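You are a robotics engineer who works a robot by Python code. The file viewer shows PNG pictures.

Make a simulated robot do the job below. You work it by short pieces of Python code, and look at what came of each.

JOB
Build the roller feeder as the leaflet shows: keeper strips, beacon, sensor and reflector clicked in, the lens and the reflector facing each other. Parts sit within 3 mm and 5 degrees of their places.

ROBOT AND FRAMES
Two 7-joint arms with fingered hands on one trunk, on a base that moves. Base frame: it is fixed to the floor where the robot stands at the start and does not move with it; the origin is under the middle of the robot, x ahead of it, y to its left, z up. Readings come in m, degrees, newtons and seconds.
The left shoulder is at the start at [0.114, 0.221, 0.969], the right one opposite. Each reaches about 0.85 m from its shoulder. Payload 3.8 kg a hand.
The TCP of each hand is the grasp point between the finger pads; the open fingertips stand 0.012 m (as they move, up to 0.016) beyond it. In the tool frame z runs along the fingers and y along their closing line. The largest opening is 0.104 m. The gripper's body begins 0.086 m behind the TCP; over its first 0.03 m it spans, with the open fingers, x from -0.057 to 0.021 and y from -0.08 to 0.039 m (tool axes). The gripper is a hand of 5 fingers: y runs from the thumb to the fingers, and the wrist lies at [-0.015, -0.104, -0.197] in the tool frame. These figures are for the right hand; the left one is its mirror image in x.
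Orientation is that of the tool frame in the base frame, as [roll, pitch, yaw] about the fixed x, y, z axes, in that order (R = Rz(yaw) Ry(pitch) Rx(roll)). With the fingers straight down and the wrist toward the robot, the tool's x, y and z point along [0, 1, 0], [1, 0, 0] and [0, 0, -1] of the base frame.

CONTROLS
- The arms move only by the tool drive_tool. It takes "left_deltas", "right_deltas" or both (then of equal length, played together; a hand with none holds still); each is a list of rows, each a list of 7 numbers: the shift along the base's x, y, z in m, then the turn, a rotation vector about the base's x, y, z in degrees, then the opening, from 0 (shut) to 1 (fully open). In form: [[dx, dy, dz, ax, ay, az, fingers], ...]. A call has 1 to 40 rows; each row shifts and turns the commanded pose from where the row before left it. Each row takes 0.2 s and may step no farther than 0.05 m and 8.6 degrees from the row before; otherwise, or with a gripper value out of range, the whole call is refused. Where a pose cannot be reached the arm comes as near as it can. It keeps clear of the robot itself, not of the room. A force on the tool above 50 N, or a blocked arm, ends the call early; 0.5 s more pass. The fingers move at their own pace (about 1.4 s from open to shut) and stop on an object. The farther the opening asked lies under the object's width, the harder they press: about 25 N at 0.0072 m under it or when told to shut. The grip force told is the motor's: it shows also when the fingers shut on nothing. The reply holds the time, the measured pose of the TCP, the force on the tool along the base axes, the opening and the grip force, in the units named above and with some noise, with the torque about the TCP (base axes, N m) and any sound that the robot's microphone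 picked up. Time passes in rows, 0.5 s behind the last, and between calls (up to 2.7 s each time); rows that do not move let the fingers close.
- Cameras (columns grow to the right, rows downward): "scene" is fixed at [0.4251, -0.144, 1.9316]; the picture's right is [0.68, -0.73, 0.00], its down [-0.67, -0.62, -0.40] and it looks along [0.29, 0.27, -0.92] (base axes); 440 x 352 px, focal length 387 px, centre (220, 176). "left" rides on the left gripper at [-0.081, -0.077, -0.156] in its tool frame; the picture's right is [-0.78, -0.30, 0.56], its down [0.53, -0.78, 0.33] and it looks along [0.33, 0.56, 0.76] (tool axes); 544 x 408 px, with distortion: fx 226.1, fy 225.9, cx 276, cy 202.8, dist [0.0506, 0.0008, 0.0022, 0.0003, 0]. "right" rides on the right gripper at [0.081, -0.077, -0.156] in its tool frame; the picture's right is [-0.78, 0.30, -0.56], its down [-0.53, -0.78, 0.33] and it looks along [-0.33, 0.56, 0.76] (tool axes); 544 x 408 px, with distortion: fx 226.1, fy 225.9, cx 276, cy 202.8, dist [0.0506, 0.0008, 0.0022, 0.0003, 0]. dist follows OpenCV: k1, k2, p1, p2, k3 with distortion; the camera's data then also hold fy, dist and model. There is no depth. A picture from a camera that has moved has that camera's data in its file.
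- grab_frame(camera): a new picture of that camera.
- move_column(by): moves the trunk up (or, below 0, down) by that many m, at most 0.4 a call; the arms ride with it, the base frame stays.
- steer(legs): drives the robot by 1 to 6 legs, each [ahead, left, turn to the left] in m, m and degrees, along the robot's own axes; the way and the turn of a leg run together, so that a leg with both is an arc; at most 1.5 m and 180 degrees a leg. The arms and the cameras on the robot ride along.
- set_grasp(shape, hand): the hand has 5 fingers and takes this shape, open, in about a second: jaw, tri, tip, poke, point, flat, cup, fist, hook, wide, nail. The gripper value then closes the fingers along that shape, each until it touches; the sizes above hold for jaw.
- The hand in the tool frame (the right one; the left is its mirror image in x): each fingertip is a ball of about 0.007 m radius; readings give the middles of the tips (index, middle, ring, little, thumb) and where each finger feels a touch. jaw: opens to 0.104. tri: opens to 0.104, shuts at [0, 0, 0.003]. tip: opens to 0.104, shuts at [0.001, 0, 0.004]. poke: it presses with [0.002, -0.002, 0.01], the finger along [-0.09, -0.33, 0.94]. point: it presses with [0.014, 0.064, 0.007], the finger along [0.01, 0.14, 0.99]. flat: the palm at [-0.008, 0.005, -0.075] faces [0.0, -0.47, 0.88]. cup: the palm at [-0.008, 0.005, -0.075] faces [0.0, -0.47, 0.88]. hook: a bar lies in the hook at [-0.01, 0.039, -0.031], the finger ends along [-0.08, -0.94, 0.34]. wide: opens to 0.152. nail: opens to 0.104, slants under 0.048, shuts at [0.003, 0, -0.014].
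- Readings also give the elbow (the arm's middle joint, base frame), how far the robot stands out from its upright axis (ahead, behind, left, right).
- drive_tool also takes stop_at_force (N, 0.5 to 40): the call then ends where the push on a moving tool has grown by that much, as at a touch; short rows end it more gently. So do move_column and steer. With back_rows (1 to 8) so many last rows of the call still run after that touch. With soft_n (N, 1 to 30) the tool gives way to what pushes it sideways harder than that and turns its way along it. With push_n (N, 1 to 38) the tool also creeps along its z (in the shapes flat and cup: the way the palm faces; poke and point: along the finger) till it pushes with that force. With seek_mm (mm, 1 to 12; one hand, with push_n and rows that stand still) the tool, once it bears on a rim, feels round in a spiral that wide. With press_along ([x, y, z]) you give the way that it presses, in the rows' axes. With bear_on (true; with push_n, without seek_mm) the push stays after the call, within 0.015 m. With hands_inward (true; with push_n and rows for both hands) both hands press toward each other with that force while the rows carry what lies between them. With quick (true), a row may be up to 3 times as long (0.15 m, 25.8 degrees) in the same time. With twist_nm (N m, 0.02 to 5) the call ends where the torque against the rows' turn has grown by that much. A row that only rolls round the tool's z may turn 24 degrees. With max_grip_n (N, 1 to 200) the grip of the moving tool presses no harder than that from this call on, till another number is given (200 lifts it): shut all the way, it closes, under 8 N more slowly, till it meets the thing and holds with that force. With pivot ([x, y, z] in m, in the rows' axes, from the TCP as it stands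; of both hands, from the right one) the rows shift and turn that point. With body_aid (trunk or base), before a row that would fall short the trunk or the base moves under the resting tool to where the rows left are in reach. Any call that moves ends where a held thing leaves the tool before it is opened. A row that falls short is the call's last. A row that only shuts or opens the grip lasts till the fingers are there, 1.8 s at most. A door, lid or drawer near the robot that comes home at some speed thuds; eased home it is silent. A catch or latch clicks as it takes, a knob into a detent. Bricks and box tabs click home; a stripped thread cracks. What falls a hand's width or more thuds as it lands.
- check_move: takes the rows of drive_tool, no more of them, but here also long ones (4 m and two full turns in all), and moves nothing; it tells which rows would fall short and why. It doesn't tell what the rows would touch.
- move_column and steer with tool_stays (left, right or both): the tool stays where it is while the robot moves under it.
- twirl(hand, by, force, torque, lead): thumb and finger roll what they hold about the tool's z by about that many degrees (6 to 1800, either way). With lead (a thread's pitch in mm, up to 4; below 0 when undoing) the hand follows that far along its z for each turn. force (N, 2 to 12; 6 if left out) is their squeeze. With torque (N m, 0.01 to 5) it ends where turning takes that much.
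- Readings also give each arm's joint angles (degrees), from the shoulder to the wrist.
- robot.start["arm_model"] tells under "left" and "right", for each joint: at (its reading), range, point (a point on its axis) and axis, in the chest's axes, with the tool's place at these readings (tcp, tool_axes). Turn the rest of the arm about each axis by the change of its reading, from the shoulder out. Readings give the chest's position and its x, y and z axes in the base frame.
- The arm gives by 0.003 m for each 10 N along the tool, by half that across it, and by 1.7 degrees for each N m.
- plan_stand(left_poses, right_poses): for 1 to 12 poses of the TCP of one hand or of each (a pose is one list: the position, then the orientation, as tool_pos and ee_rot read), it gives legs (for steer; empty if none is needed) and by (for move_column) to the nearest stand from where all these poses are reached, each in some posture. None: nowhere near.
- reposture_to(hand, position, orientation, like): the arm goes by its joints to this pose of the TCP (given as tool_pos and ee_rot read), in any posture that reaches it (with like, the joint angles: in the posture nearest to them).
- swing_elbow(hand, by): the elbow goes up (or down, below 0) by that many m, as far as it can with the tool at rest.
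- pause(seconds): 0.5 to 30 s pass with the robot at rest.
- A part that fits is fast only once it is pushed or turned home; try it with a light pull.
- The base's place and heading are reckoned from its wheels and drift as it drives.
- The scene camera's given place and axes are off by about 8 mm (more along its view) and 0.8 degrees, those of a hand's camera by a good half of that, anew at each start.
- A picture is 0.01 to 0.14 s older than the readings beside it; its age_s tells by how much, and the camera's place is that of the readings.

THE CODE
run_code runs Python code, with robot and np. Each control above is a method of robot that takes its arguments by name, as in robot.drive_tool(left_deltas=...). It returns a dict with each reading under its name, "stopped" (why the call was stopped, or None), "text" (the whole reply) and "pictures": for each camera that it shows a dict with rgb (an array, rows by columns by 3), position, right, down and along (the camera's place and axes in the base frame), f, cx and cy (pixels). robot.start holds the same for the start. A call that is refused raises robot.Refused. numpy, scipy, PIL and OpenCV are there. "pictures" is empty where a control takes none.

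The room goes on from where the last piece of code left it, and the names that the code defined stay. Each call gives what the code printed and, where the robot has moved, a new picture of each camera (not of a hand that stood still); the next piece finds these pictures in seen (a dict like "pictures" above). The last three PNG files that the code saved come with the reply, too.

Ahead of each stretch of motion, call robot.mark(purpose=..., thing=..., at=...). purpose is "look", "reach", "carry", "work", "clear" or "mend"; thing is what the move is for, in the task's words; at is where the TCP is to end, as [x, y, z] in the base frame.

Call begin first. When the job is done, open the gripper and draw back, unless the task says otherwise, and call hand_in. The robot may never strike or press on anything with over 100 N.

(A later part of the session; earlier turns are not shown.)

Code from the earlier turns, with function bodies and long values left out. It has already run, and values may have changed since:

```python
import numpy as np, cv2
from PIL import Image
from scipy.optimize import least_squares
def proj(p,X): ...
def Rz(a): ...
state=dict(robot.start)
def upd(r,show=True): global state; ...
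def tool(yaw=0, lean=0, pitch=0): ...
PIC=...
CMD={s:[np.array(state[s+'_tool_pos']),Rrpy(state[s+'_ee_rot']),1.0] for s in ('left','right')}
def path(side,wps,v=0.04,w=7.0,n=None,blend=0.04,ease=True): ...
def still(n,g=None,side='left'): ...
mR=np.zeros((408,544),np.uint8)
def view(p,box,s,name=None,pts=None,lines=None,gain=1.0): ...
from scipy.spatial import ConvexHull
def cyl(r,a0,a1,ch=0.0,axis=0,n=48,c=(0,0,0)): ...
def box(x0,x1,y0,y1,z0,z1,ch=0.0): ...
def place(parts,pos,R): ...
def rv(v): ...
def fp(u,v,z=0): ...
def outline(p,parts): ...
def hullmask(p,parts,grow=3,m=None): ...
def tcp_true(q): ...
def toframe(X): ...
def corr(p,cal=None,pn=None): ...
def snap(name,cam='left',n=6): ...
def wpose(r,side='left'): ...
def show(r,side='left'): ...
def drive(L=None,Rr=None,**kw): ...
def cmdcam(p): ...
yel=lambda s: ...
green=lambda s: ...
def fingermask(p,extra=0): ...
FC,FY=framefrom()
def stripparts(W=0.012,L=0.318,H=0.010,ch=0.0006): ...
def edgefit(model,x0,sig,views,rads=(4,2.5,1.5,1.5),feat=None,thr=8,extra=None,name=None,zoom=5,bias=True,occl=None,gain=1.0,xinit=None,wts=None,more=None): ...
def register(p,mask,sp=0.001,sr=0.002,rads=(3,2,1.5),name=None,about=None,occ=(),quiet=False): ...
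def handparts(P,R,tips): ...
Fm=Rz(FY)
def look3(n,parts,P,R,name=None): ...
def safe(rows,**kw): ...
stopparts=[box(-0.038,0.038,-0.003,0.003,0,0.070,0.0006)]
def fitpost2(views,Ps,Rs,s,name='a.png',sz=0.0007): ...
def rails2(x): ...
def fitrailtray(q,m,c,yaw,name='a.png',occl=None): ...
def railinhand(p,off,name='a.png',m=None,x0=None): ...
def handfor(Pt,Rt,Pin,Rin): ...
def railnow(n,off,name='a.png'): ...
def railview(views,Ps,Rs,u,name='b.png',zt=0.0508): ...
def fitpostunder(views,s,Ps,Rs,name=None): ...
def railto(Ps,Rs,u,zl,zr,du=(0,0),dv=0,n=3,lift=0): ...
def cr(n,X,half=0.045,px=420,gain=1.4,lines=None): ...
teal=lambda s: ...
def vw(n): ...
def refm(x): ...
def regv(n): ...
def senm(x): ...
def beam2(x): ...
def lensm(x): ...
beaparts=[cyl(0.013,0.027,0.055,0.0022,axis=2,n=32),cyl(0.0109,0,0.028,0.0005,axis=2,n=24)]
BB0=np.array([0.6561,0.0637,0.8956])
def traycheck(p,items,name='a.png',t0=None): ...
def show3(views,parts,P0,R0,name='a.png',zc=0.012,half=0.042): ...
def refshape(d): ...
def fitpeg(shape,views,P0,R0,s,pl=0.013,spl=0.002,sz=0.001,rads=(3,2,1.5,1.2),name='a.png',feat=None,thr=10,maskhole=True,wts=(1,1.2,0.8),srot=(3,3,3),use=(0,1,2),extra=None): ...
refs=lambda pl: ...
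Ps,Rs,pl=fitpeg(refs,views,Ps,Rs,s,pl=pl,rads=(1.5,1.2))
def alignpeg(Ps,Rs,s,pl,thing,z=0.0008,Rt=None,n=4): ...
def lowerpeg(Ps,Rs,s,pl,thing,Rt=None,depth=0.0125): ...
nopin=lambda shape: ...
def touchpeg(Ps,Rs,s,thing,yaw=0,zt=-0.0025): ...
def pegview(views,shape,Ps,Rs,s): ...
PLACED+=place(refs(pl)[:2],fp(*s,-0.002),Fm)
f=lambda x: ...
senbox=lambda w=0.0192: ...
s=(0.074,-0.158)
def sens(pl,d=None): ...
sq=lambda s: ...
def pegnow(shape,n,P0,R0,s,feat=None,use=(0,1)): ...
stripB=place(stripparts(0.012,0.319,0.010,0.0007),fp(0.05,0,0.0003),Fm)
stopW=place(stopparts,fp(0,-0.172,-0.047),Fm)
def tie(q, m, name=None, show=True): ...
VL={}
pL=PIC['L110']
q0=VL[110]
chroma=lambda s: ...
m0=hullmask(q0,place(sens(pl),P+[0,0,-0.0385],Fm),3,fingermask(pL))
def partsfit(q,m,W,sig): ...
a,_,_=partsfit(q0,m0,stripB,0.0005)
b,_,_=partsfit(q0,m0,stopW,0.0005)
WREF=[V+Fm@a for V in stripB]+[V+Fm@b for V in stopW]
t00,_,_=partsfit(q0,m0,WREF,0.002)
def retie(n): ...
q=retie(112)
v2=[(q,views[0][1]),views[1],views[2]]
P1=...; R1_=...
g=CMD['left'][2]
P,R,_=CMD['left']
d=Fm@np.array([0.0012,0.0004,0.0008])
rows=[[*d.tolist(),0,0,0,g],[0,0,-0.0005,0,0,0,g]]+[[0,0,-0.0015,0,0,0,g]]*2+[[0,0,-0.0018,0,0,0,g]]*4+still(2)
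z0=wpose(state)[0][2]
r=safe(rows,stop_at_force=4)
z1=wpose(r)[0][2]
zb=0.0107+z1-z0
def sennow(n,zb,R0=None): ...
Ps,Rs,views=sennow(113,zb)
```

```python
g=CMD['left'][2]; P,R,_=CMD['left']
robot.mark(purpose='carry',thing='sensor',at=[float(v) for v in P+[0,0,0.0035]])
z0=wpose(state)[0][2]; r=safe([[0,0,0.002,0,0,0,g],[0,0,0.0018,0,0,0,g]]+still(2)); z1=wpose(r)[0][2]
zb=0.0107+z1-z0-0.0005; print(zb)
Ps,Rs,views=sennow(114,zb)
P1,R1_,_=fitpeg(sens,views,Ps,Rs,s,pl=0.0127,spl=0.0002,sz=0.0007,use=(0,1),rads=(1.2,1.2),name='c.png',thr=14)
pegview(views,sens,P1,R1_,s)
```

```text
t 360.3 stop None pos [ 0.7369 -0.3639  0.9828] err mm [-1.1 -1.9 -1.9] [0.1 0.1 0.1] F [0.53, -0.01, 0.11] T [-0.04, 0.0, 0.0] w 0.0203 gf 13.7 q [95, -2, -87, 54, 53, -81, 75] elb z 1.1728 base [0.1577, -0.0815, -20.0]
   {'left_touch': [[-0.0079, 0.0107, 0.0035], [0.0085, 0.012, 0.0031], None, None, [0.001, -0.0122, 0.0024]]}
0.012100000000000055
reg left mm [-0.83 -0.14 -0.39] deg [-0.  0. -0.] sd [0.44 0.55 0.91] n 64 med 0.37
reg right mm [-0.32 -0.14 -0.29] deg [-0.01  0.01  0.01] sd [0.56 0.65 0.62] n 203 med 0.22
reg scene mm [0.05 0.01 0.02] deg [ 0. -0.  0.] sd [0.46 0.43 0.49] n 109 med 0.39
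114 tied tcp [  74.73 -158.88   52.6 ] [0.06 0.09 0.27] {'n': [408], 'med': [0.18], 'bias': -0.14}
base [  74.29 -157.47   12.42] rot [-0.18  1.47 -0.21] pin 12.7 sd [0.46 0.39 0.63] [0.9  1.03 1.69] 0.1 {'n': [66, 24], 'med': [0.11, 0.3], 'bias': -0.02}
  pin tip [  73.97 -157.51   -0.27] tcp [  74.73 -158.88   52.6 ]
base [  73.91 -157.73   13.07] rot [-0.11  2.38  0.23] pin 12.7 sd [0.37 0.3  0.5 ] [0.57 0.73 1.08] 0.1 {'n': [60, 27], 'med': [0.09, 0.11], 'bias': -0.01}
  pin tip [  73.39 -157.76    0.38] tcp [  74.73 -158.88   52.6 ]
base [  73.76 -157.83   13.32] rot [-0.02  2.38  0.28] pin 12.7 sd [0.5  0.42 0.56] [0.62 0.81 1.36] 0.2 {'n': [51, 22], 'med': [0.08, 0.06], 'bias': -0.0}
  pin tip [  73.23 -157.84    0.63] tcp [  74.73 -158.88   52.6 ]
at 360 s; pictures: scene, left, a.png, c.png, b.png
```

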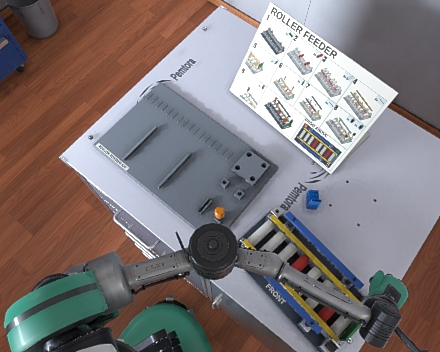

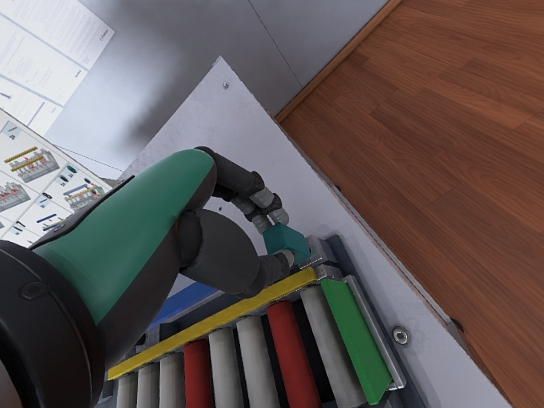

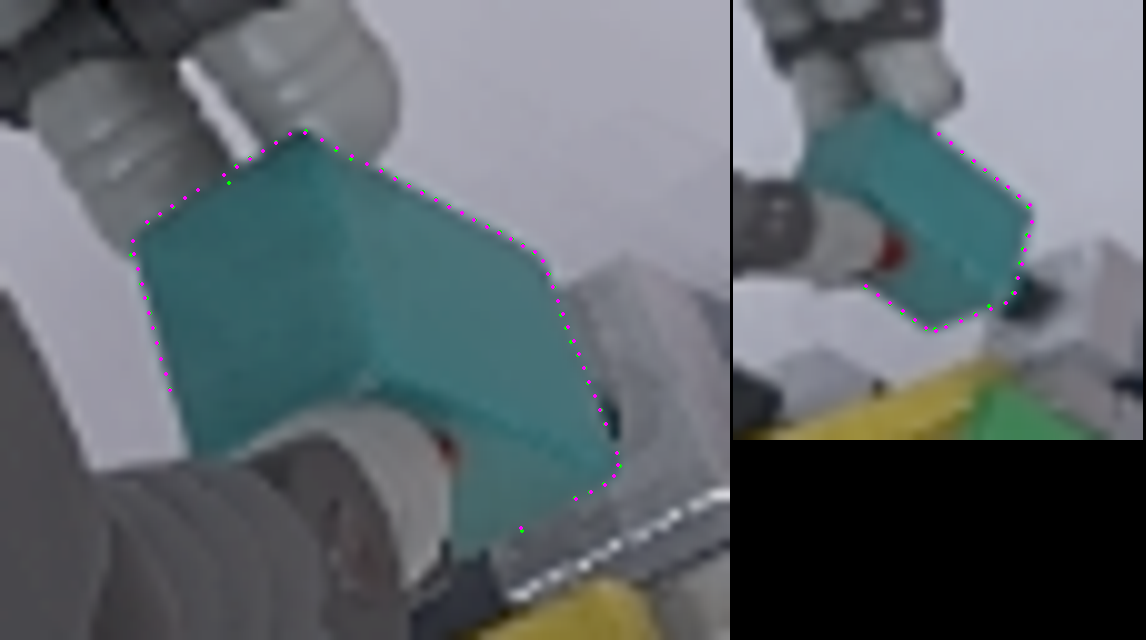

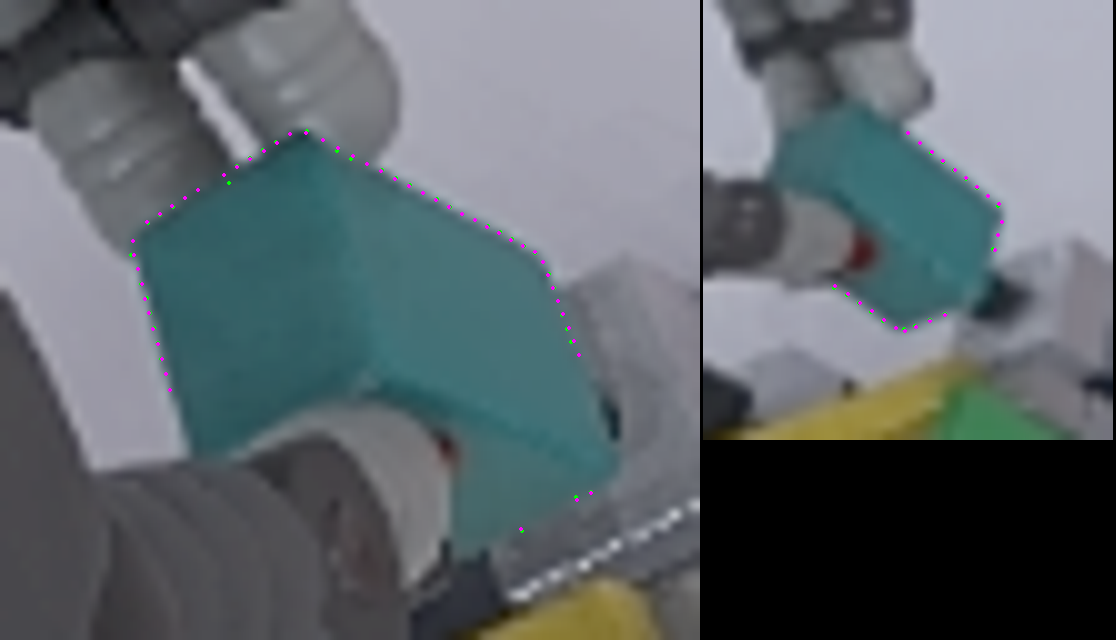

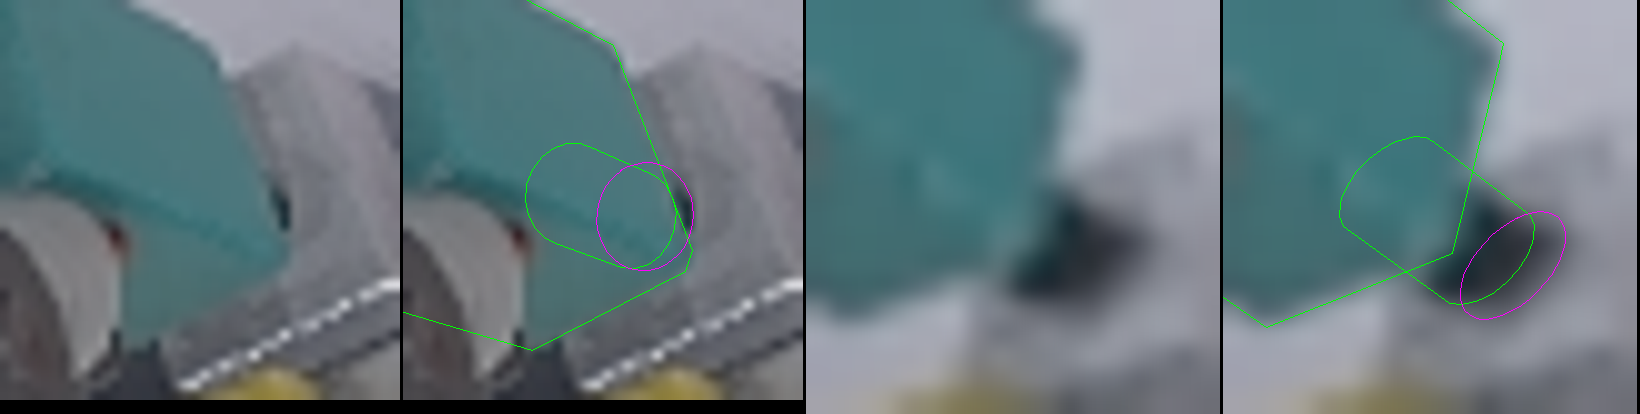

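```python
from scipy import ndimage as ndi
def rast(q,V,bx,S=8):
    uv=proj(q,V); h=ConvexHull(uv); m=np.zeros(((bx[3]-bx[1])*S,(bx[2]-bx[0])*S),np.uint8)
    pts=((uv[h.vertices]-[bx[0],bx[1]]+0.5)*S-0.5); cv2.fillPoly(m,[np.int32((pts*16).round())],255,cv2.LINE_AA,4); return m/255.
def photo(q,Pb,Rb,s,name=None,S=8):
    u=proj(q,Pb-[0,0,0.012])[0]; bx=[int(u[0])-7,int(u[1])-7,int(u[0])+10,int(u[1])+9]
    Y=(q['f32']@[0.299,0.587,0.114])[bx[1]:bx[3],bx[0]:bx[2]]; e1=np.array([1,-1,0])/2**.5; e2=np.array([1,1,0])/2**.5
    def basis(x):
        body=rast(q,place(sens(0.0127)[:1],Pb+Fm@(x[0]*e1+x[1]*e2),Rb)[0],bx)
        pn=rast(q,place([cyl(x[7],-0.0127,0.001,0.0005,axis=2,n=24)],Pb+Fm@(x[2]*e1+x[3]*e2),Rb)[0],bx)*(1-body)
        ho=rast(q,cyl(0.0053,-0.00201,-0.002,axis=2,n=24)+fp(*s,0)+Fm@(x[4]*e1+x[5]*e2),bx)*(1-body-pn)
        bg=1-body-pn-ho; gy,gx=np.mgrid[-1:1:bg.shape[0]*1j,-1:1:bg.shape[1]*1j]
        B=[ndi.gaussian_filter(m,abs(x[6])*S).reshape(Y.shape[0],S,Y.shape[1],S).mean((1,3)) for m in (body,body*gy,pn,ho,bg,bg*gx,bg*gy)]
        return np.stack(B,-1).reshape(-1,7)
    def res(x):
        A=basis(x); c=np.linalg.lstsq(np.vstack([A,[0,0,0.3,0,0,0,0],[0,0,0,0.3,0,0,0]]),np.r_[Y.ravel(),0.3*22,0.3*65],rcond=None)[0]; res.c=c; res.im=(A@c).reshape(Y.shape)
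        return np.r_[(A@c-Y.ravel())/5,x[:4]/0.001,x[4:6]/0.0006,(x[6]-0.5)/0.3,(x[7]-0.0049)/0.0002]
    sol=least_squares(res,np.r_[np.zeros(6),0.5,0.0049],x_scale=np.r_[[0.001]*6,0.3,0.001],diff_step=None,jac=lambda x:np.stack([(res(x+d)-res(x-d))/(2*d.sum()) for d in np.diag(np.r_[[0.0001]*6,0.03,0.0001])],1))
    x=sol.x; res(x); print('body',(x[:2]*1000).round(2),'pin',(x[2:4]*1000).round(2),'hole',(x[4:6]*1000).round(2),'blur',x[6].round(2),'r',(x[7]*1000).round(2),res.c.round(0),'rms',np.std(res.im-Y).round(1))
    tip=toframe(Pb-Rb[:,2]*0.0127)+(x[2]-x[4])*e1+(x[3]-x[5])*e2; print('   pin tip relative to hole',((tip-[*s,0])*1000).round(2))
    return np.hstack([Y,res.im,128+3*(Y-res.im)])
out=[]
q110=register(corr(PIC['R110']),mR,sp=0.0008,sr=0.001,quiet=True,occ=handparts(*wpose(PIC['L110']['state']),PIC['L110']['state']['left_fingertips'])+place(sens(pl),fp(0.0747,-0.1576,0.02057),Fm))
out.append(photo(q110,fp(0.07468,-0.15761,0.02057),Fm@rv([0.79,-1.3,-1.5]),s))
out.append(photo(views[1][0],P1,R1_,s))
Image.fromarray(np.clip(np.vstack(out)*1.3,0,255).astype(np.uint8)).resize((51*22,32*22),Image.NEAREST).save('a.png')
```

```text
body [0.26 0.16] pin [-0.2 -0.8] hole [-0.15  0.57] blur 0.36 r 4.58 [ 55.  -3.  16.  47. 130. -14. -29.] rms 8.9
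   pin tip relative to hole [-0.03 -0.37  7.87]
body [0.18 0.57] pin [-0.4  -0.13] hole [ 0.33 -0.17] blur 0.46 r 4.97 [ 58.  -5.  19.  37. 113. -20. -40.] rms 11.2
   pin tip relative to hole [-1.25  0.72  0.63]
at 360 s; pictures: a.png
```

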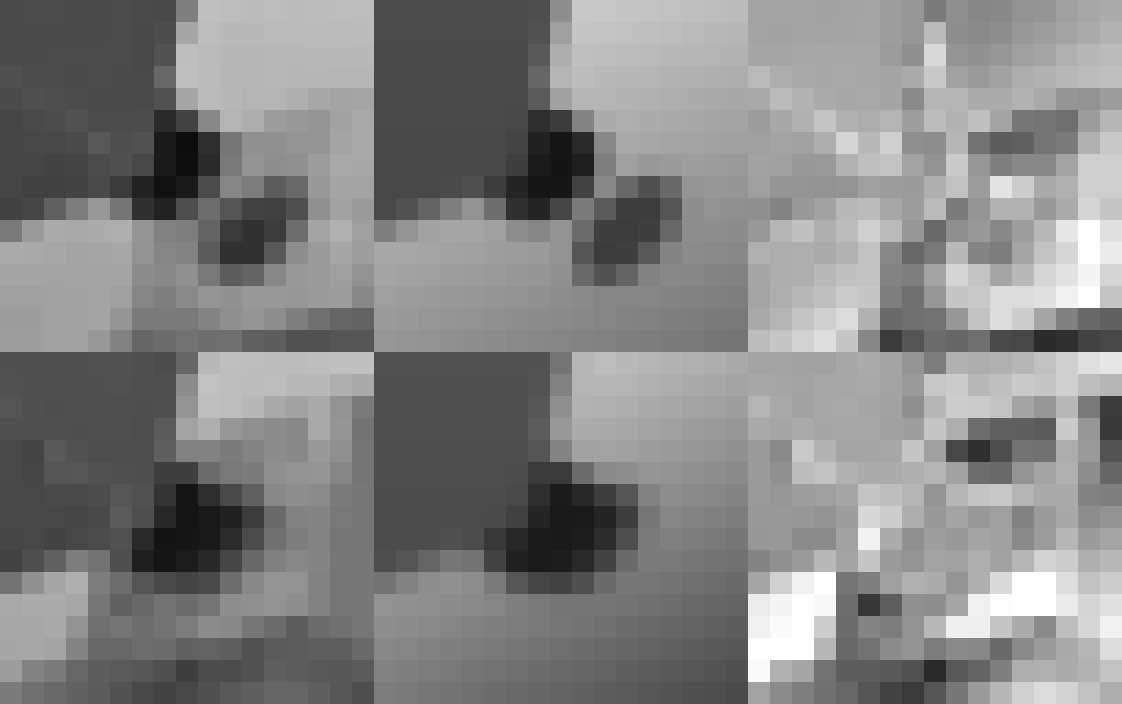

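```python
Pe=P1+Fm@[-0.0003,0.0002,0]; Re=Fm@rv([-0.05,2.1,0.1])
Pe=fp(s[0]-0.0011,s[1]+0.00035,0.0005)+Re[:,2]*0.0127
Pt,Rt=alignpeg(Pe,Re,s,0.0127,'sensor',z=0.0,n=2)
Ps,Rs,views=sennow(115,0.0127)
P1,R1_,_=fitpeg(sens,views,Ps,Rs,s,pl=0.0127,spl=0.0002,sz=0.0007,use=(0,1),rads=(1.2,1.2),name='c.png',thr=14)
o=photo(views[1][0],P1,R1_,s)
pegview(views,sens,P1,R1_,s)
```

```text
t 361.6 stop None pos [ 0.7364 -0.364   0.983 ] err mm [-0.7 -1.7 -1.3] [0.  0.  0.4] F [-0.06, -0.24, -0.59] T [0.03, 0.0, -0.04] w 0.0198 gf 10.5 q [95, -2, -87, 57, 51, -81, 77] elb z 1.1711 base [0.1577, -0.0815, -20.0]
   {'left_touch': [[-0.0085, 0.0105, 0.0044], [0.0092, 0.0117, 0.0032], None, None, [-0.0002, -0.0126, 0.0024]]}
reg left mm [-0.45  0.08 -0.27] deg [-0.  0. -0.] sd [0.49 0.58 0.92] n 65 med 0.36
reg right mm [-0.32 -0.17 -0.3 ] deg [-0.01  0.01  0.01] sd [0.55 0.66 0.63] n 195 med 0.21
reg scene mm [0.04 0.02 0.02] deg [ 0. -0.  0.] sd [0.45 0.43 0.49] n 100 med 0.39
115 tied tcp [  74.04 -158.91   51.93] [0.07 0.1  0.27] {'n': [406], 'med': [0.08], 'bias': -0.2}
base [  74.76 -158.52   12.85] rot [-0.07 -1.82  0.16] pin 12.7 sd [0.53 0.4  0.64] [0.87 1.05 1.7 ] 0.1 {'n': [65, 24], 'med': [0.08, 0.31], 'bias': -0.04}
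  pin tip [  75.17 -158.54    0.16] tcp [  74.04 -158.91   51.93]
base [  74.66 -158.73   13.32] rot [ 0.03 -1.55  0.33] pin 12.7 sd [0.4  0.33 0.51] [0.58 0.72 1.19] 0.1 {'n': [59, 26], 'med': [0.09, 0.08], 'bias': -0.03}
  pin tip [  75.   -158.72    0.63] tcp [  74.04 -158.91   51.93]
base [  74.51 -158.84   13.54] rot [ 0.08 -1.54  0.39] pin 12.7 sd [0.52 0.41 0.55] [0.61 0.8  1.33] 0.2 {'n': [50, 22], 'med': [0.08, 0.07], 'bias': -0.03}
  pin tip [  74.85 -158.82    0.84] tcp [  74.04 -158.91   51.93]
body [0.26 1.05] pin [-0.69  0.14] hole [ 0.42 -0.31] blur 0.4 r 5.32 [ 55.  -8.  21.  42. 113. -19. -38.] rms 11.1
   pin tip relative to hole [0.39 0.27 0.84]
at 362 s; pictures: scene, a.png, c.png, b.png
```

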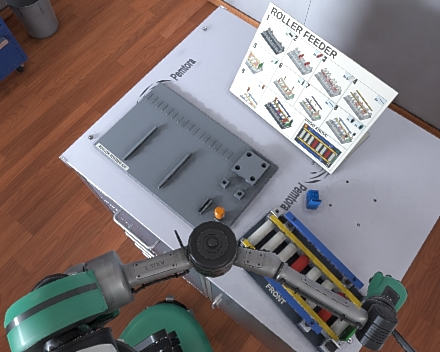

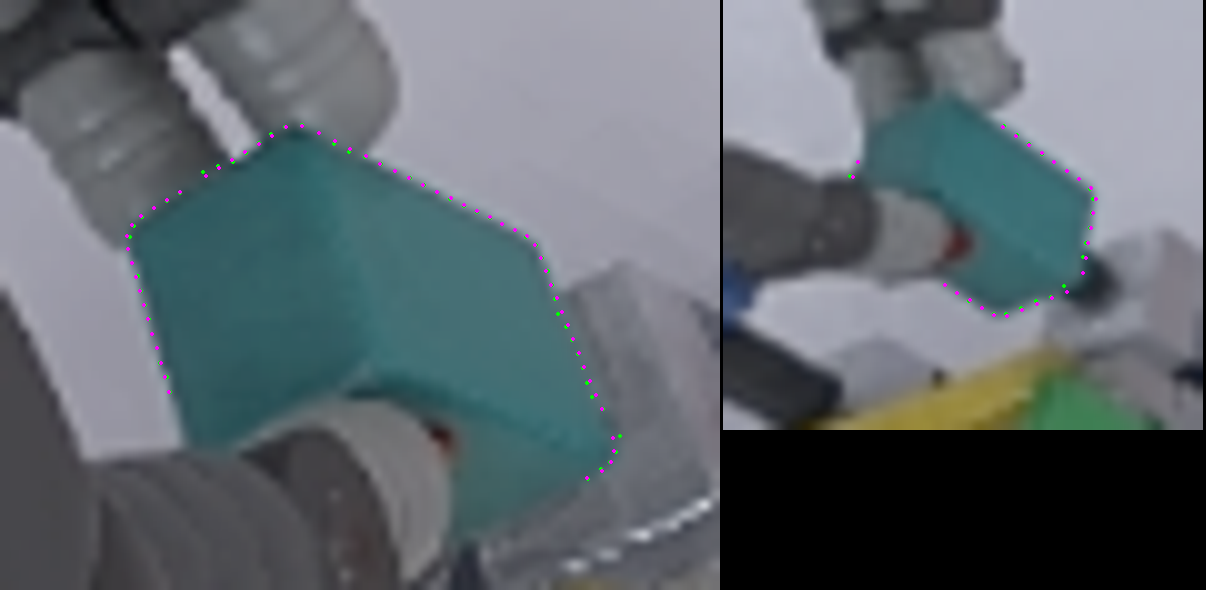

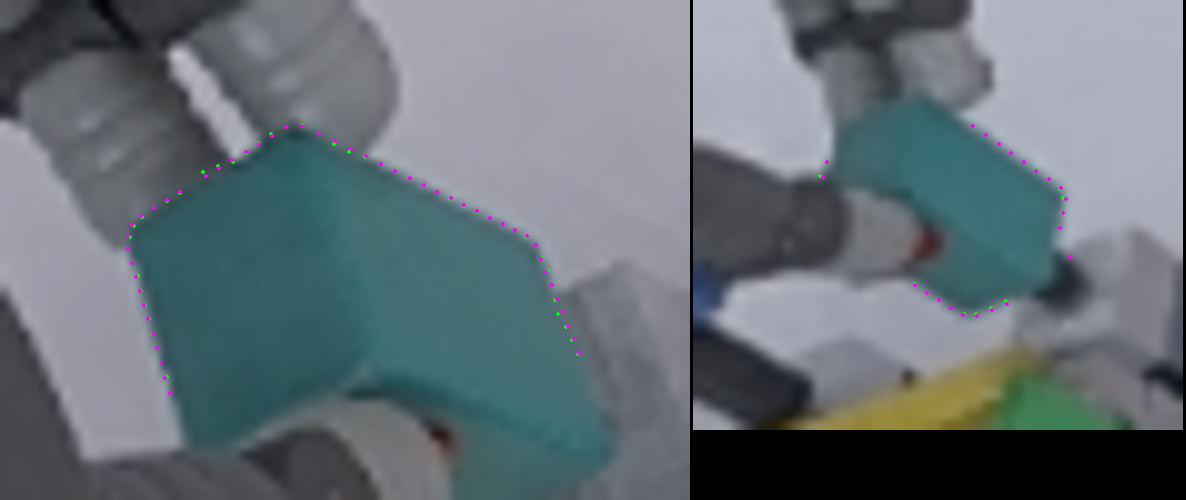

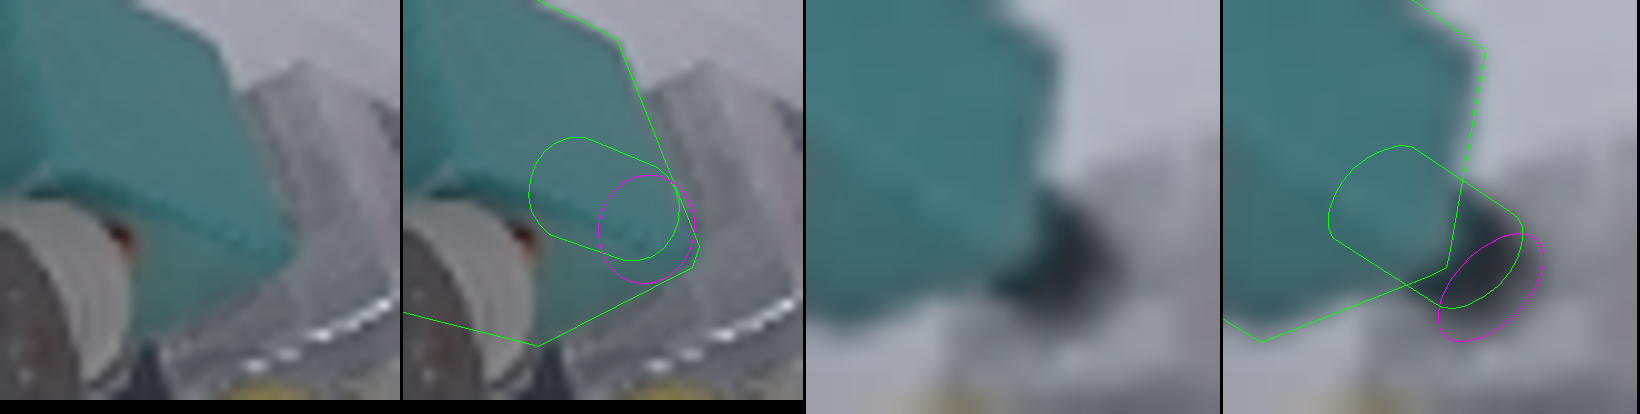

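```python
g=CMD['left'][2]; P,R,_=CMD['left']
robot.mark(purpose='carry',thing='sensor',at=[float(v) for v in P+[0,0,-0.012]])
rows=[[*(Fm@[-0.0001,0.0002,-0.0012]).tolist(),0,0,0,g]]+[[0,0,-0.0013,0,0,0,g]]*3+[[0,0,-0.0018,0,0,0,g]]*4+still(2)
z0=wpose(state)[0][2]; r=safe(rows,stop_at_force=3); z1=wpose(r)[0][2]
if r['stopped']: CMD['left'][0]=np.r_[CMD['left'][0][:2],z1]
zb=0.0132+z1-z0; print(zb)
Ps,Rs,views=sennow(116,zb)
```

```text
t 363.7 stop None pos [ 0.738  -0.3655  0.9691] err mm [ 1.  -3.4 -2.9] [0.  0.  0.4] F [0.12, 0.39, -0.41] T [0.01, -0.02, 0.0] w 0.0197 gf 10.3 q [94, -2, -88, 56, 50, -80, 78] elb z 1.1653 base [0.1576, -0.0815, -20.0]
   {'left_touch': [[-0.0081, 0.0113, 0.004], [0.0083, 0.0123, 0.0043], None, None, [-0.0006, -0.0117, 0.0037]]}
-0.0007000000000000339
reg left mm [-0.3  -0.21 -0.18] deg [-0.  0.  0.] sd [0.75 0.46 0.93] n 50 med 0.43
reg right mm [-0.31 -0.15 -0.28] deg [-0.01  0.01  0.01] sd [0.56 0.67 0.64] n 147 med 0.25
reg scene mm [0.04 0.01 0.02] deg [ 0. -0.  0.] sd [0.45 0.43 0.49] n 99 med 0.39
116 tied tcp [  74.46 -159.24   39.52] [0.08 0.11 0.29] {'n': [359], 'med': [0.15], 'bias': -0.12}
base [  74.98 -157.67   -0.52] rot [ 0.62 -0.28  0.26] pin 12.7 sd [0.73 0.43 0.64] [0.89 1.3  1.8 ] 0.1 {'n': [62, 23], 'med': [0.1, 0.22], 'bias': -0.03}
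  pin tip [  75.05 -157.53  -13.22] tcp [  74.46 -159.24   39.52]
base [  74.76 -157.86   -0.4 ] rot [0.44 0.65 0.75] pin 12.7 sd [0.51 0.37 0.6 ] [0.62 0.88 1.19] 0.1 {'n': [59, 20], 'med': [0.09, 0.11], 'bias': 0.01}
  pin tip [  74.62 -157.76  -13.09] tcp [  74.46 -159.24   39.52]
at 364 s; pictures: scene, left, c.png, a.png
```

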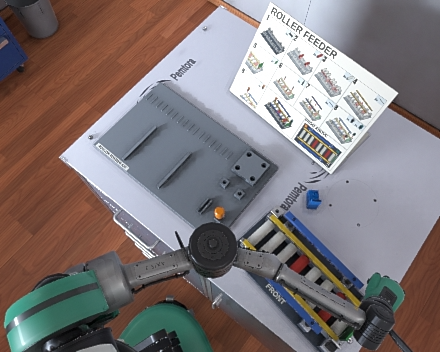

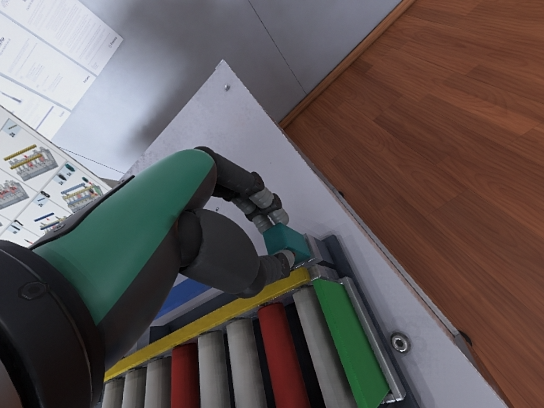

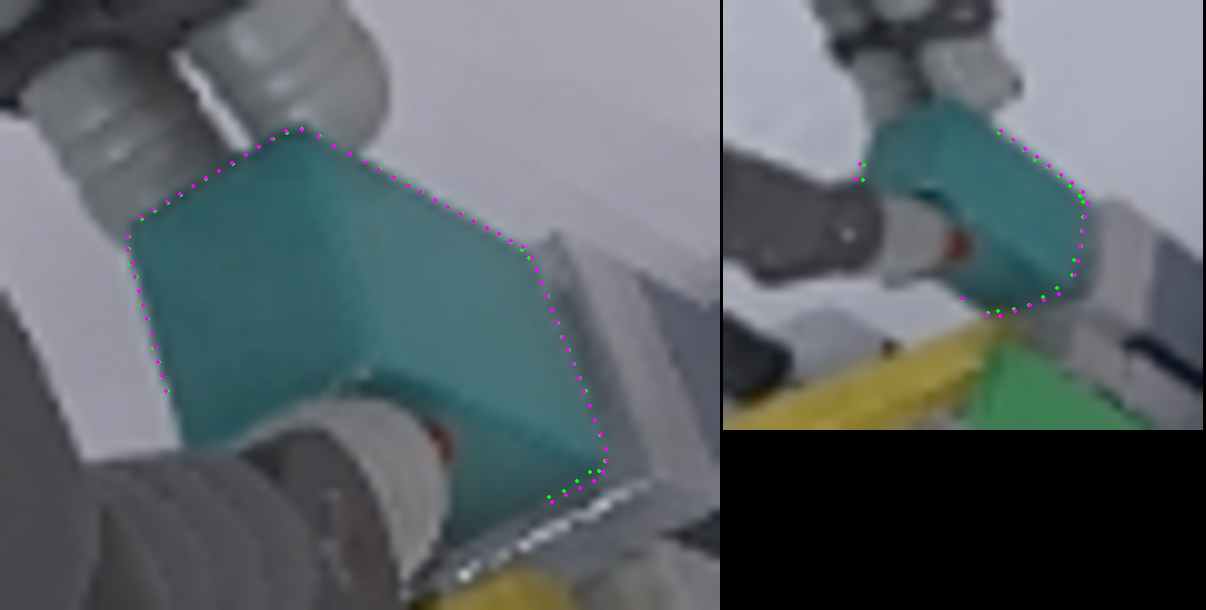

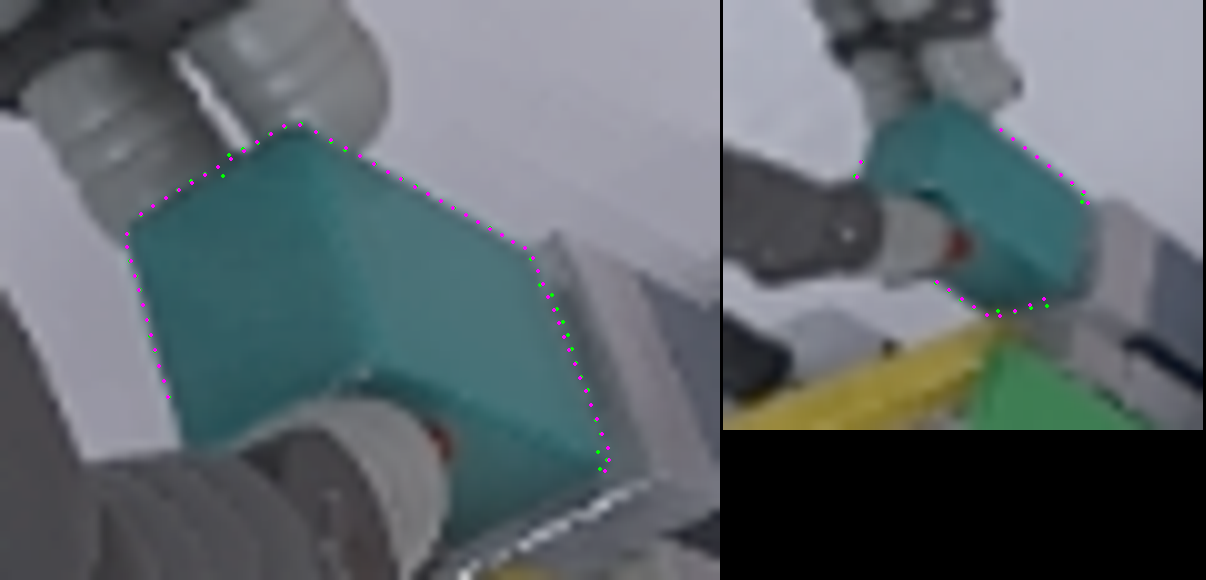

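```python
P,R,g=CMD['left']
robot.mark(purpose='work',thing='sensor',at=[float(P[0]),float(P[1]),float(P[2]-0.002)])
r=drive([[0,0,-0.0013,0,0,0,g]]*5+still(2),stop_at_force=12)
Ps,Rs,views=sennow(117,-0.002)
```

```text
t 365.5 stop None pos [ 0.7355 -0.3644  0.9665] err mm [-1.5 -2.3  1. ] [-0.1 -0.2  0.4] F [0.88, -0.17, 4.94] T [0.0, -0.02, -0.02] w 0.0199 gf 11.4 q [93, -2, -88, 57, 50, -80, 78] elb z 1.1658 base [0.1577, -0.0815, -20.0]
   {'left_touch': [[-0.0085, 0.0106, 0.0037], [0.0088, 0.0117, 0.003], None, None, [0.0005, -0.0134, 0.0019]], 'heard': 'snap'}
reg left mm [-0.11 -0.51 -0.22] deg [-0.  0.  0.] sd [0.65 0.41 0.92] n 51 med 0.18
reg right mm [-0.34 -0.18 -0.35] deg [-0.02  0.01  0.01] sd [0.56 0.67 0.62] n 149 med 0.22
reg scene mm [0.05 0.02 0.02] deg [ 0. -0.  0.] sd [0.45 0.43 0.49] n 99 med 0.4
117 tied tcp [  73.93 -158.91   36.16] [0.08 0.11 0.28] {'n': [347], 'med': [0.08], 'bias': -0.15}
base [  74.17 -157.58   -2.01] rot [ 0.71 -1.05  0.04] pin 12.7 sd [0.81 0.46 0.64] [0.91 1.38 1.9 ] 0.1 {'n': [59, 19], 'med': [0.09, 0.19], 'bias': -0.02}
  pin tip [  74.4  -157.42  -14.7 ] tcp [  73.93 -158.91   36.16]
base [  73.79 -157.98   -1.94] rot [ 0.18 -0.06  0.24] pin 12.7 sd [0.38 0.38 0.6 ] [0.69 0.75 1.32] 0.1 {'n': [61, 16], 'med': [0.1, 0.13], 'bias': 0.01}
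  pin tip [  73.8  -157.94  -14.64] tcp [  73.93 -158.91   36.16]
at 366 s; pictures: scene, c.png, a.png
```

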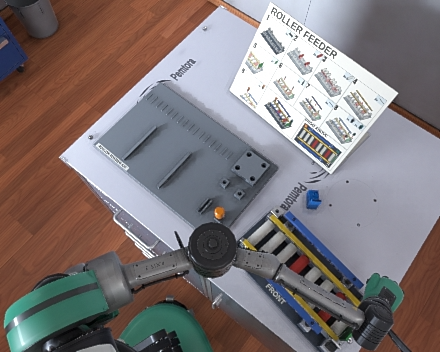

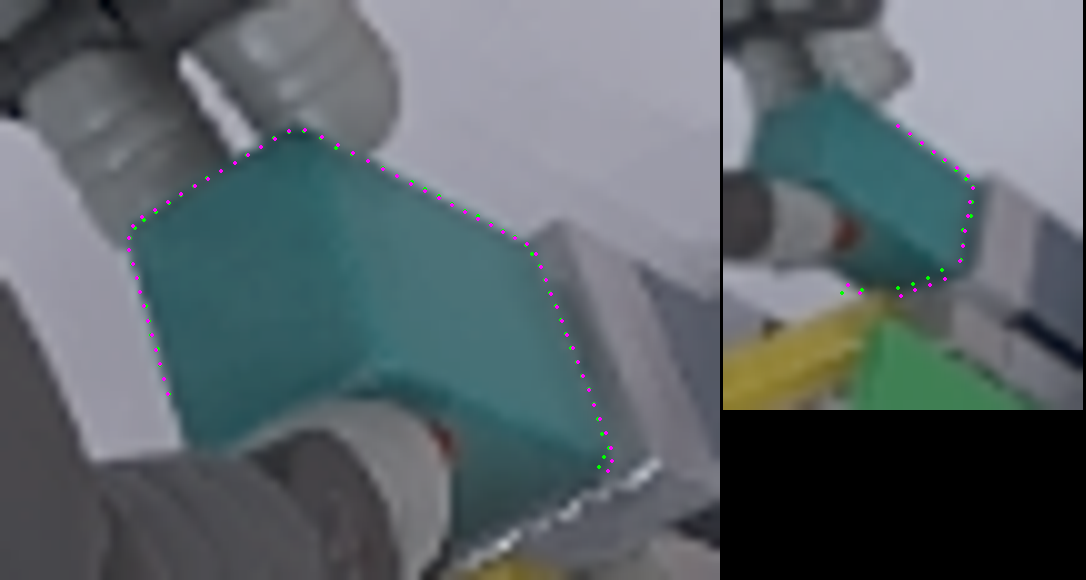

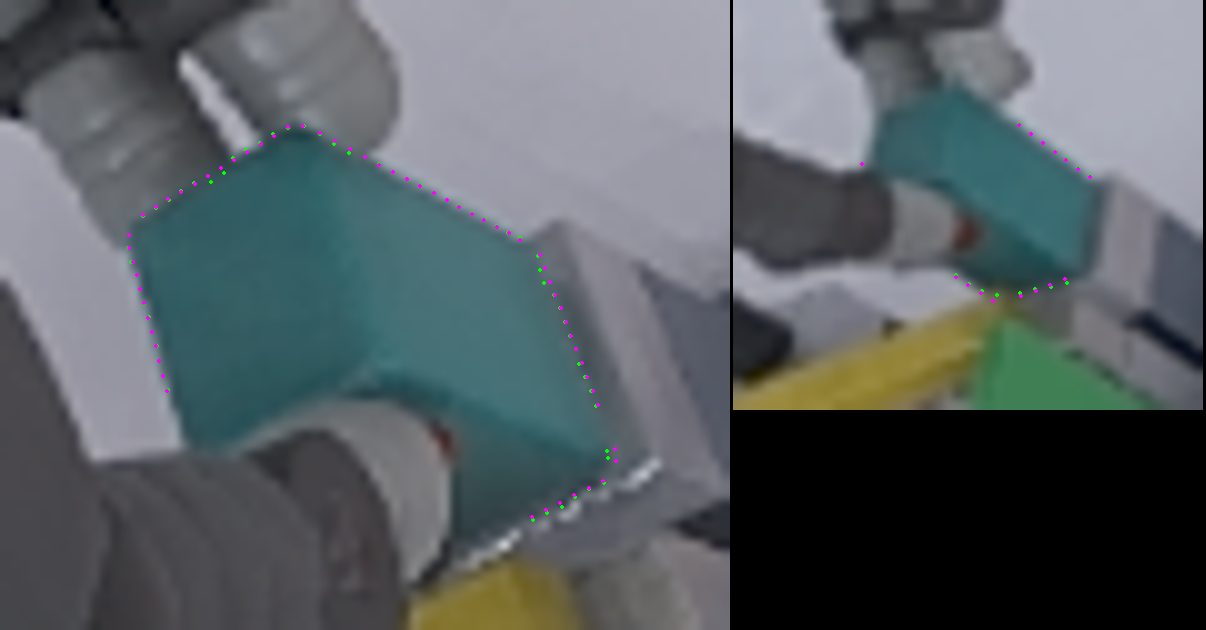

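```python
P,R,g=CMD['left']
robot.mark(purpose='work',thing='sensor',at=[float(P[0]),float(P[1]),0.9675])
r=drive([[0,0,0.0015,0,0,0,g]]*2+[[0,0,0.001,0,0,0,g]]+[[0,0,0.0005,0,0,0,g]]*2+still(4))
f=r['left_mean force'][2]
if f>-2.2 and not r.get('heard'):
    d=(f+2.8)/2.0/1000; r=drive([[0,0,d/2,0,0,0,g]]*2+still(4))
Ps,Rs,views=sennow(118,-0.002)
```

```text
t 367.8 stop None pos [ 0.7367 -0.364   0.9676] err mm [-0.3 -1.9 -2.9] [ 0.  -0.1  0.5] F [-0.31, 0.91, -2.47] T [0.02, -0.03, 0.0] w 0.0197 gf 10.8 q [93, -2, -88, 57, 50, -80, 78] elb z 1.1658 base [0.1577, -0.0815, -20.0]
   {'left_touch': [[-0.0086, 0.0106, 0.0043], [0.0089, 0.0112, 0.0036], None, None, [0.0015, -0.0132, 0.0032]]}
reg left mm [-0.2  -0.88 -0.36] deg [-0.  0.  0.] sd [0.68 0.45 0.93] n 50 med 0.26
reg right mm [-0.29 -0.16 -0.3 ] deg [-0.01  0.01  0.01] sd [0.57 0.68 0.63] n 143 med 0.28
reg scene mm [0.05 0.02 0.02] deg [ 0. -0.  0.] sd [0.46 0.43 0.49] n 99 med 0.4
118 tied tcp [  74.31 -158.9    37.58] [0.08 0.11 0.28] {'n': [352], 'med': [0.12], 'bias': -0.14}
base [  74.48 -157.5    -1.98] rot [ 0.49 -0.95  0.18] pin 12.7 sd [0.8  0.46 0.64] [0.91 1.37 1.88] 0.1 {'n': [62, 23], 'med': [0.12, 0.22], 'bias': -0.01}
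  pin tip [  74.69 -157.39  -14.68] tcp [  74.31 -158.9    37.58]
base [  74.25 -157.8    -2.01] rot [0.05 0.08 0.57] pin 12.7 sd [0.36 0.36 0.58] [0.65 0.71 1.23] 0.1 {'n': [63, 20], 'med': [0.09, 0.06], 'bias': 0.02}
  pin tip [  74.23 -157.79  -14.71] tcp [  74.31 -158.9    37.58]
at 368 s; pictures: scene, c.png, a.png
```

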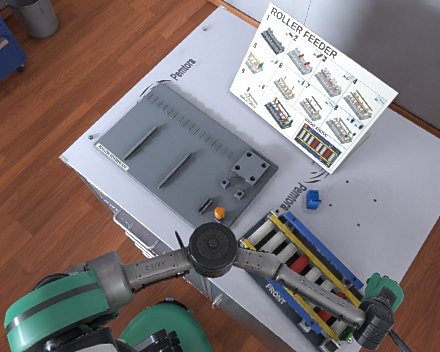

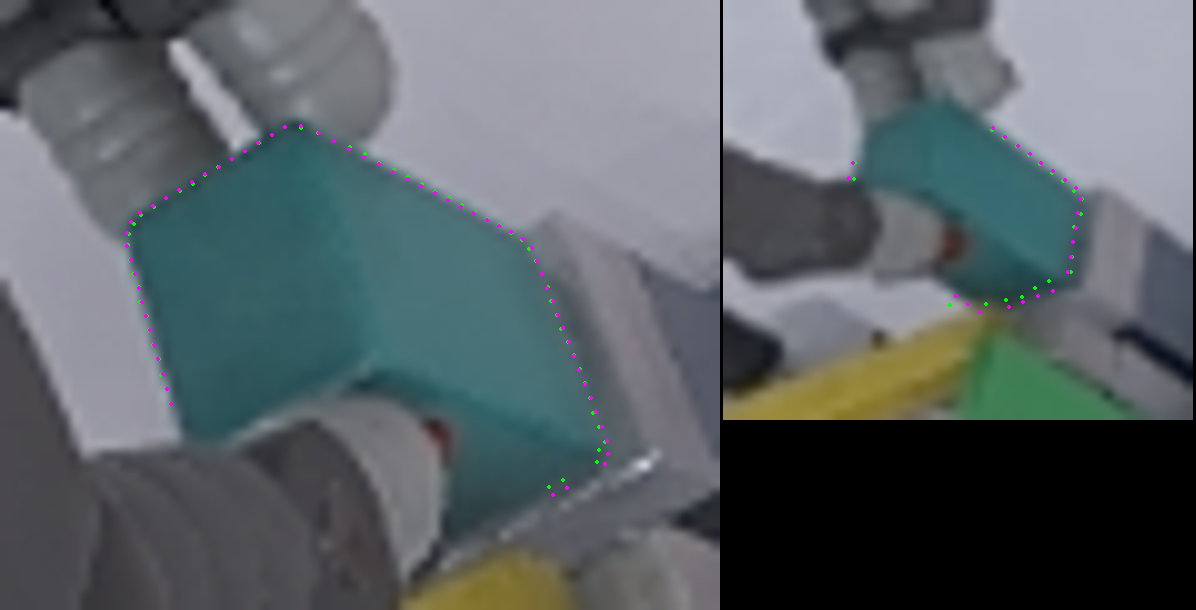

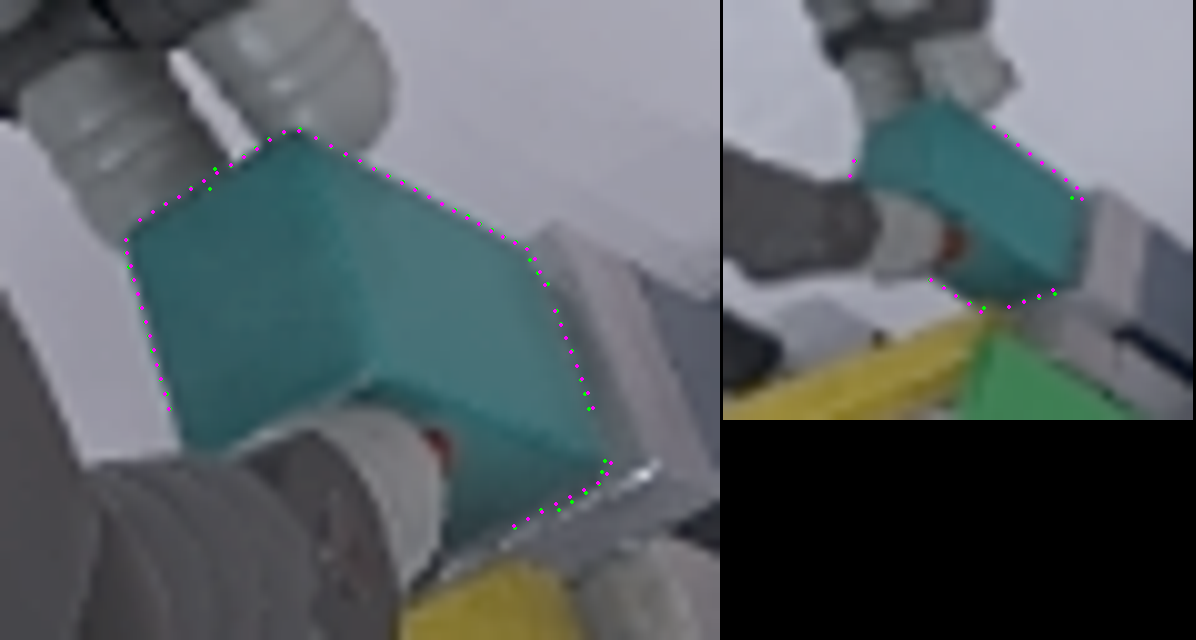

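```python
P,R,g=CMD['left']
robot.mark(purpose='clear',thing='sensor',at=[float(P[0]),float(P[1]),1.02])
r=drive([[0,0,-0.0015,0,0,0,g],[0,0,0,0,0,0,0.3]])
print(r.get('heard'))
PLACED+=place(sens(pl)[:1],fp(*s,-0.002),Fm)
P,R,g=CMD['left']
Rb=tool(-50,0); pre=BB0+[0.0012,0.0005,0.055+0.018]
robot.mark(purpose='reach',thing='beacon',at=[float(v) for v in pre])
rows=path('left',[(np.r_[P[:2],1.03],R,0.3),(np.r_[pre[:2],1.025],Rb,0.33),(pre,Rb,0.33)],v=0.04,w=7.5,blend=0.025)
print(len(rows)); r=safe(rows+still(2,0.33))
p=snap('L119'); t=traycheck(p,[(beaparts,BB0)])
qc=cmdcam(p); view(qc,(240,200,340,290),10,'b.png',lines=outline(qc,place(beaparts,BB0+t,Rz(3.1))),gain=1.4)
print(state['left_fingertips'])
```

```text
t 369.5 stop None pos [ 0.7362 -0.3652  0.9671] err mm [-0.8 -3.1 -1.9] [ 0.  -0.1  0.5] F [0.1, -0.7, 0.5] T [0.01, -0.01, 0.03] w 0.0321 gf 0.1 q [93, -2, -88, 56, 50, -80, 78] elb z 1.1635 base [0.1576, -0.0815, -20.0]
None
16
t 373.2 stop None pos [0.6574 0.0625 0.9687] err mm [ 0.1 -1.7  0.1] [-0.1  0.1 -0.1] F [0.11, -0.48, -0.28] T [0.03, -0.02, 0.0] w 0.0339 gf 0.1 q [82, 97, -79, 128, 89, -50, 1] elb z 1.1798 base [0.1576, -0.0815, -20.0]
reg left mm [-0.38 -0.97  0.61] deg [-0. -0. -0.] sd [0.4  0.42 0.44] n 165 med 0.21
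by frame [1.88 2.53 0.73]
shift [1.12 1.91 0.46] [0.38 0.14 0.59] {'n': [58], 'med': [0.19], 'bias': -0.03}
[[-0.0089, 0.0232, 0.0038], [0.0093, 0.0236, 0.0042], [0.0255, -0.0069, -0.0557], [0.0362, -0.008, -0.0622], [0.0009, -0.0243, 0.0032]]
at 373 s; pictures: scene, left, a.png, b.png
```

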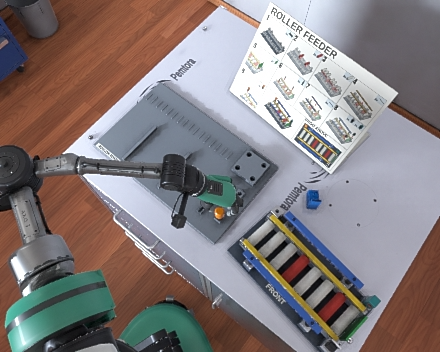

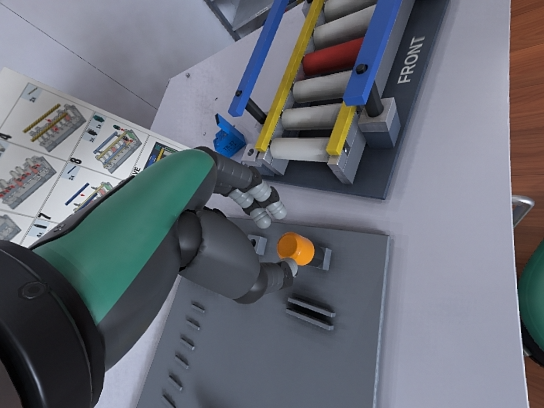

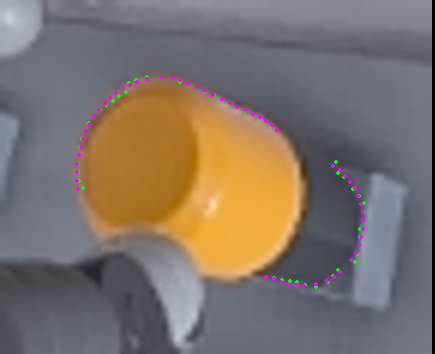

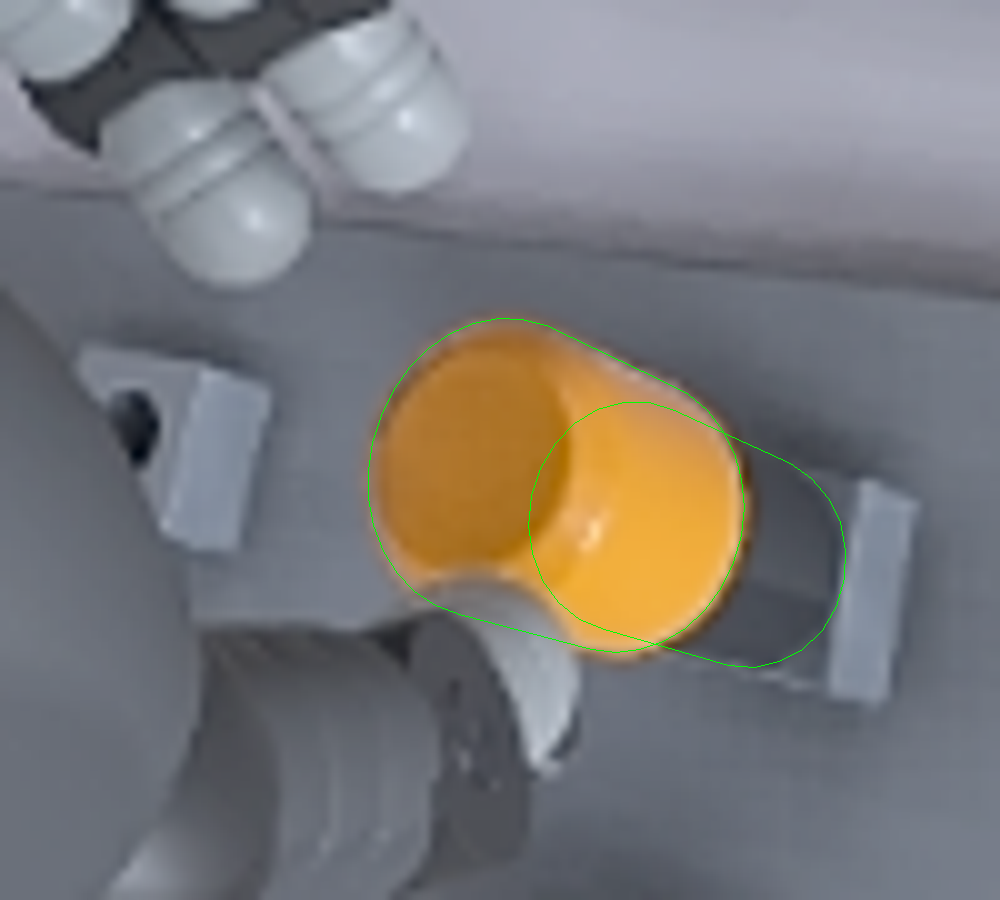

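```python
tg=np.array([0.6565,0.0665,0.9440]); GR=0.15
robot.mark(purpose='reach',thing='beacon',at=[float(v) for v in tg])
rows=path('left',[(tg+[0,0,0.016],Rb,0.33),(tg,Rb,0.33)],v=0.009,blend=0.005)
r=safe(rows+[[0,0,0,0,0,0,GR]]+still(2,GR))
print(r['left_fingertips'])
p=snap('L120'); qc=cmdcam(p); view(qc,(240,200,340,290),10,'b.png',lines=outline(qc,place(beaparts,BB0+t,Rz(3.1))),gain=1.4)
```

```text
t 376.0 stop None pos [0.6567 0.0643 0.9429] err mm [ 0.2 -2.2 -1.1] [-0.1  0.1 -0.1] F [-0.12, 0.18, 0.3] T [0.03, -0.04, 0.0] w 0.0189 gf 14.7 q [80, 97, -81, 127, 87, -46, 1] elb z 1.182 base [0.1576, -0.0815, -20.0]
   {'left_touch': [[-0.0069, 0.0108, 0.0041], [0.0057, 0.0109, 0.0035], None, None, [0.0004, -0.0136, 0.0021]]}
[[-0.0086, 0.0146, 0.0038], [0.0099, 0.015, 0.0033], [0.0252, -0.0063, -0.062], [0.0364, -0.0081, -0.0669], [-0.0003, -0.0178, 0.0014]]
at 376 s; pictures: scene, left, b.png
```

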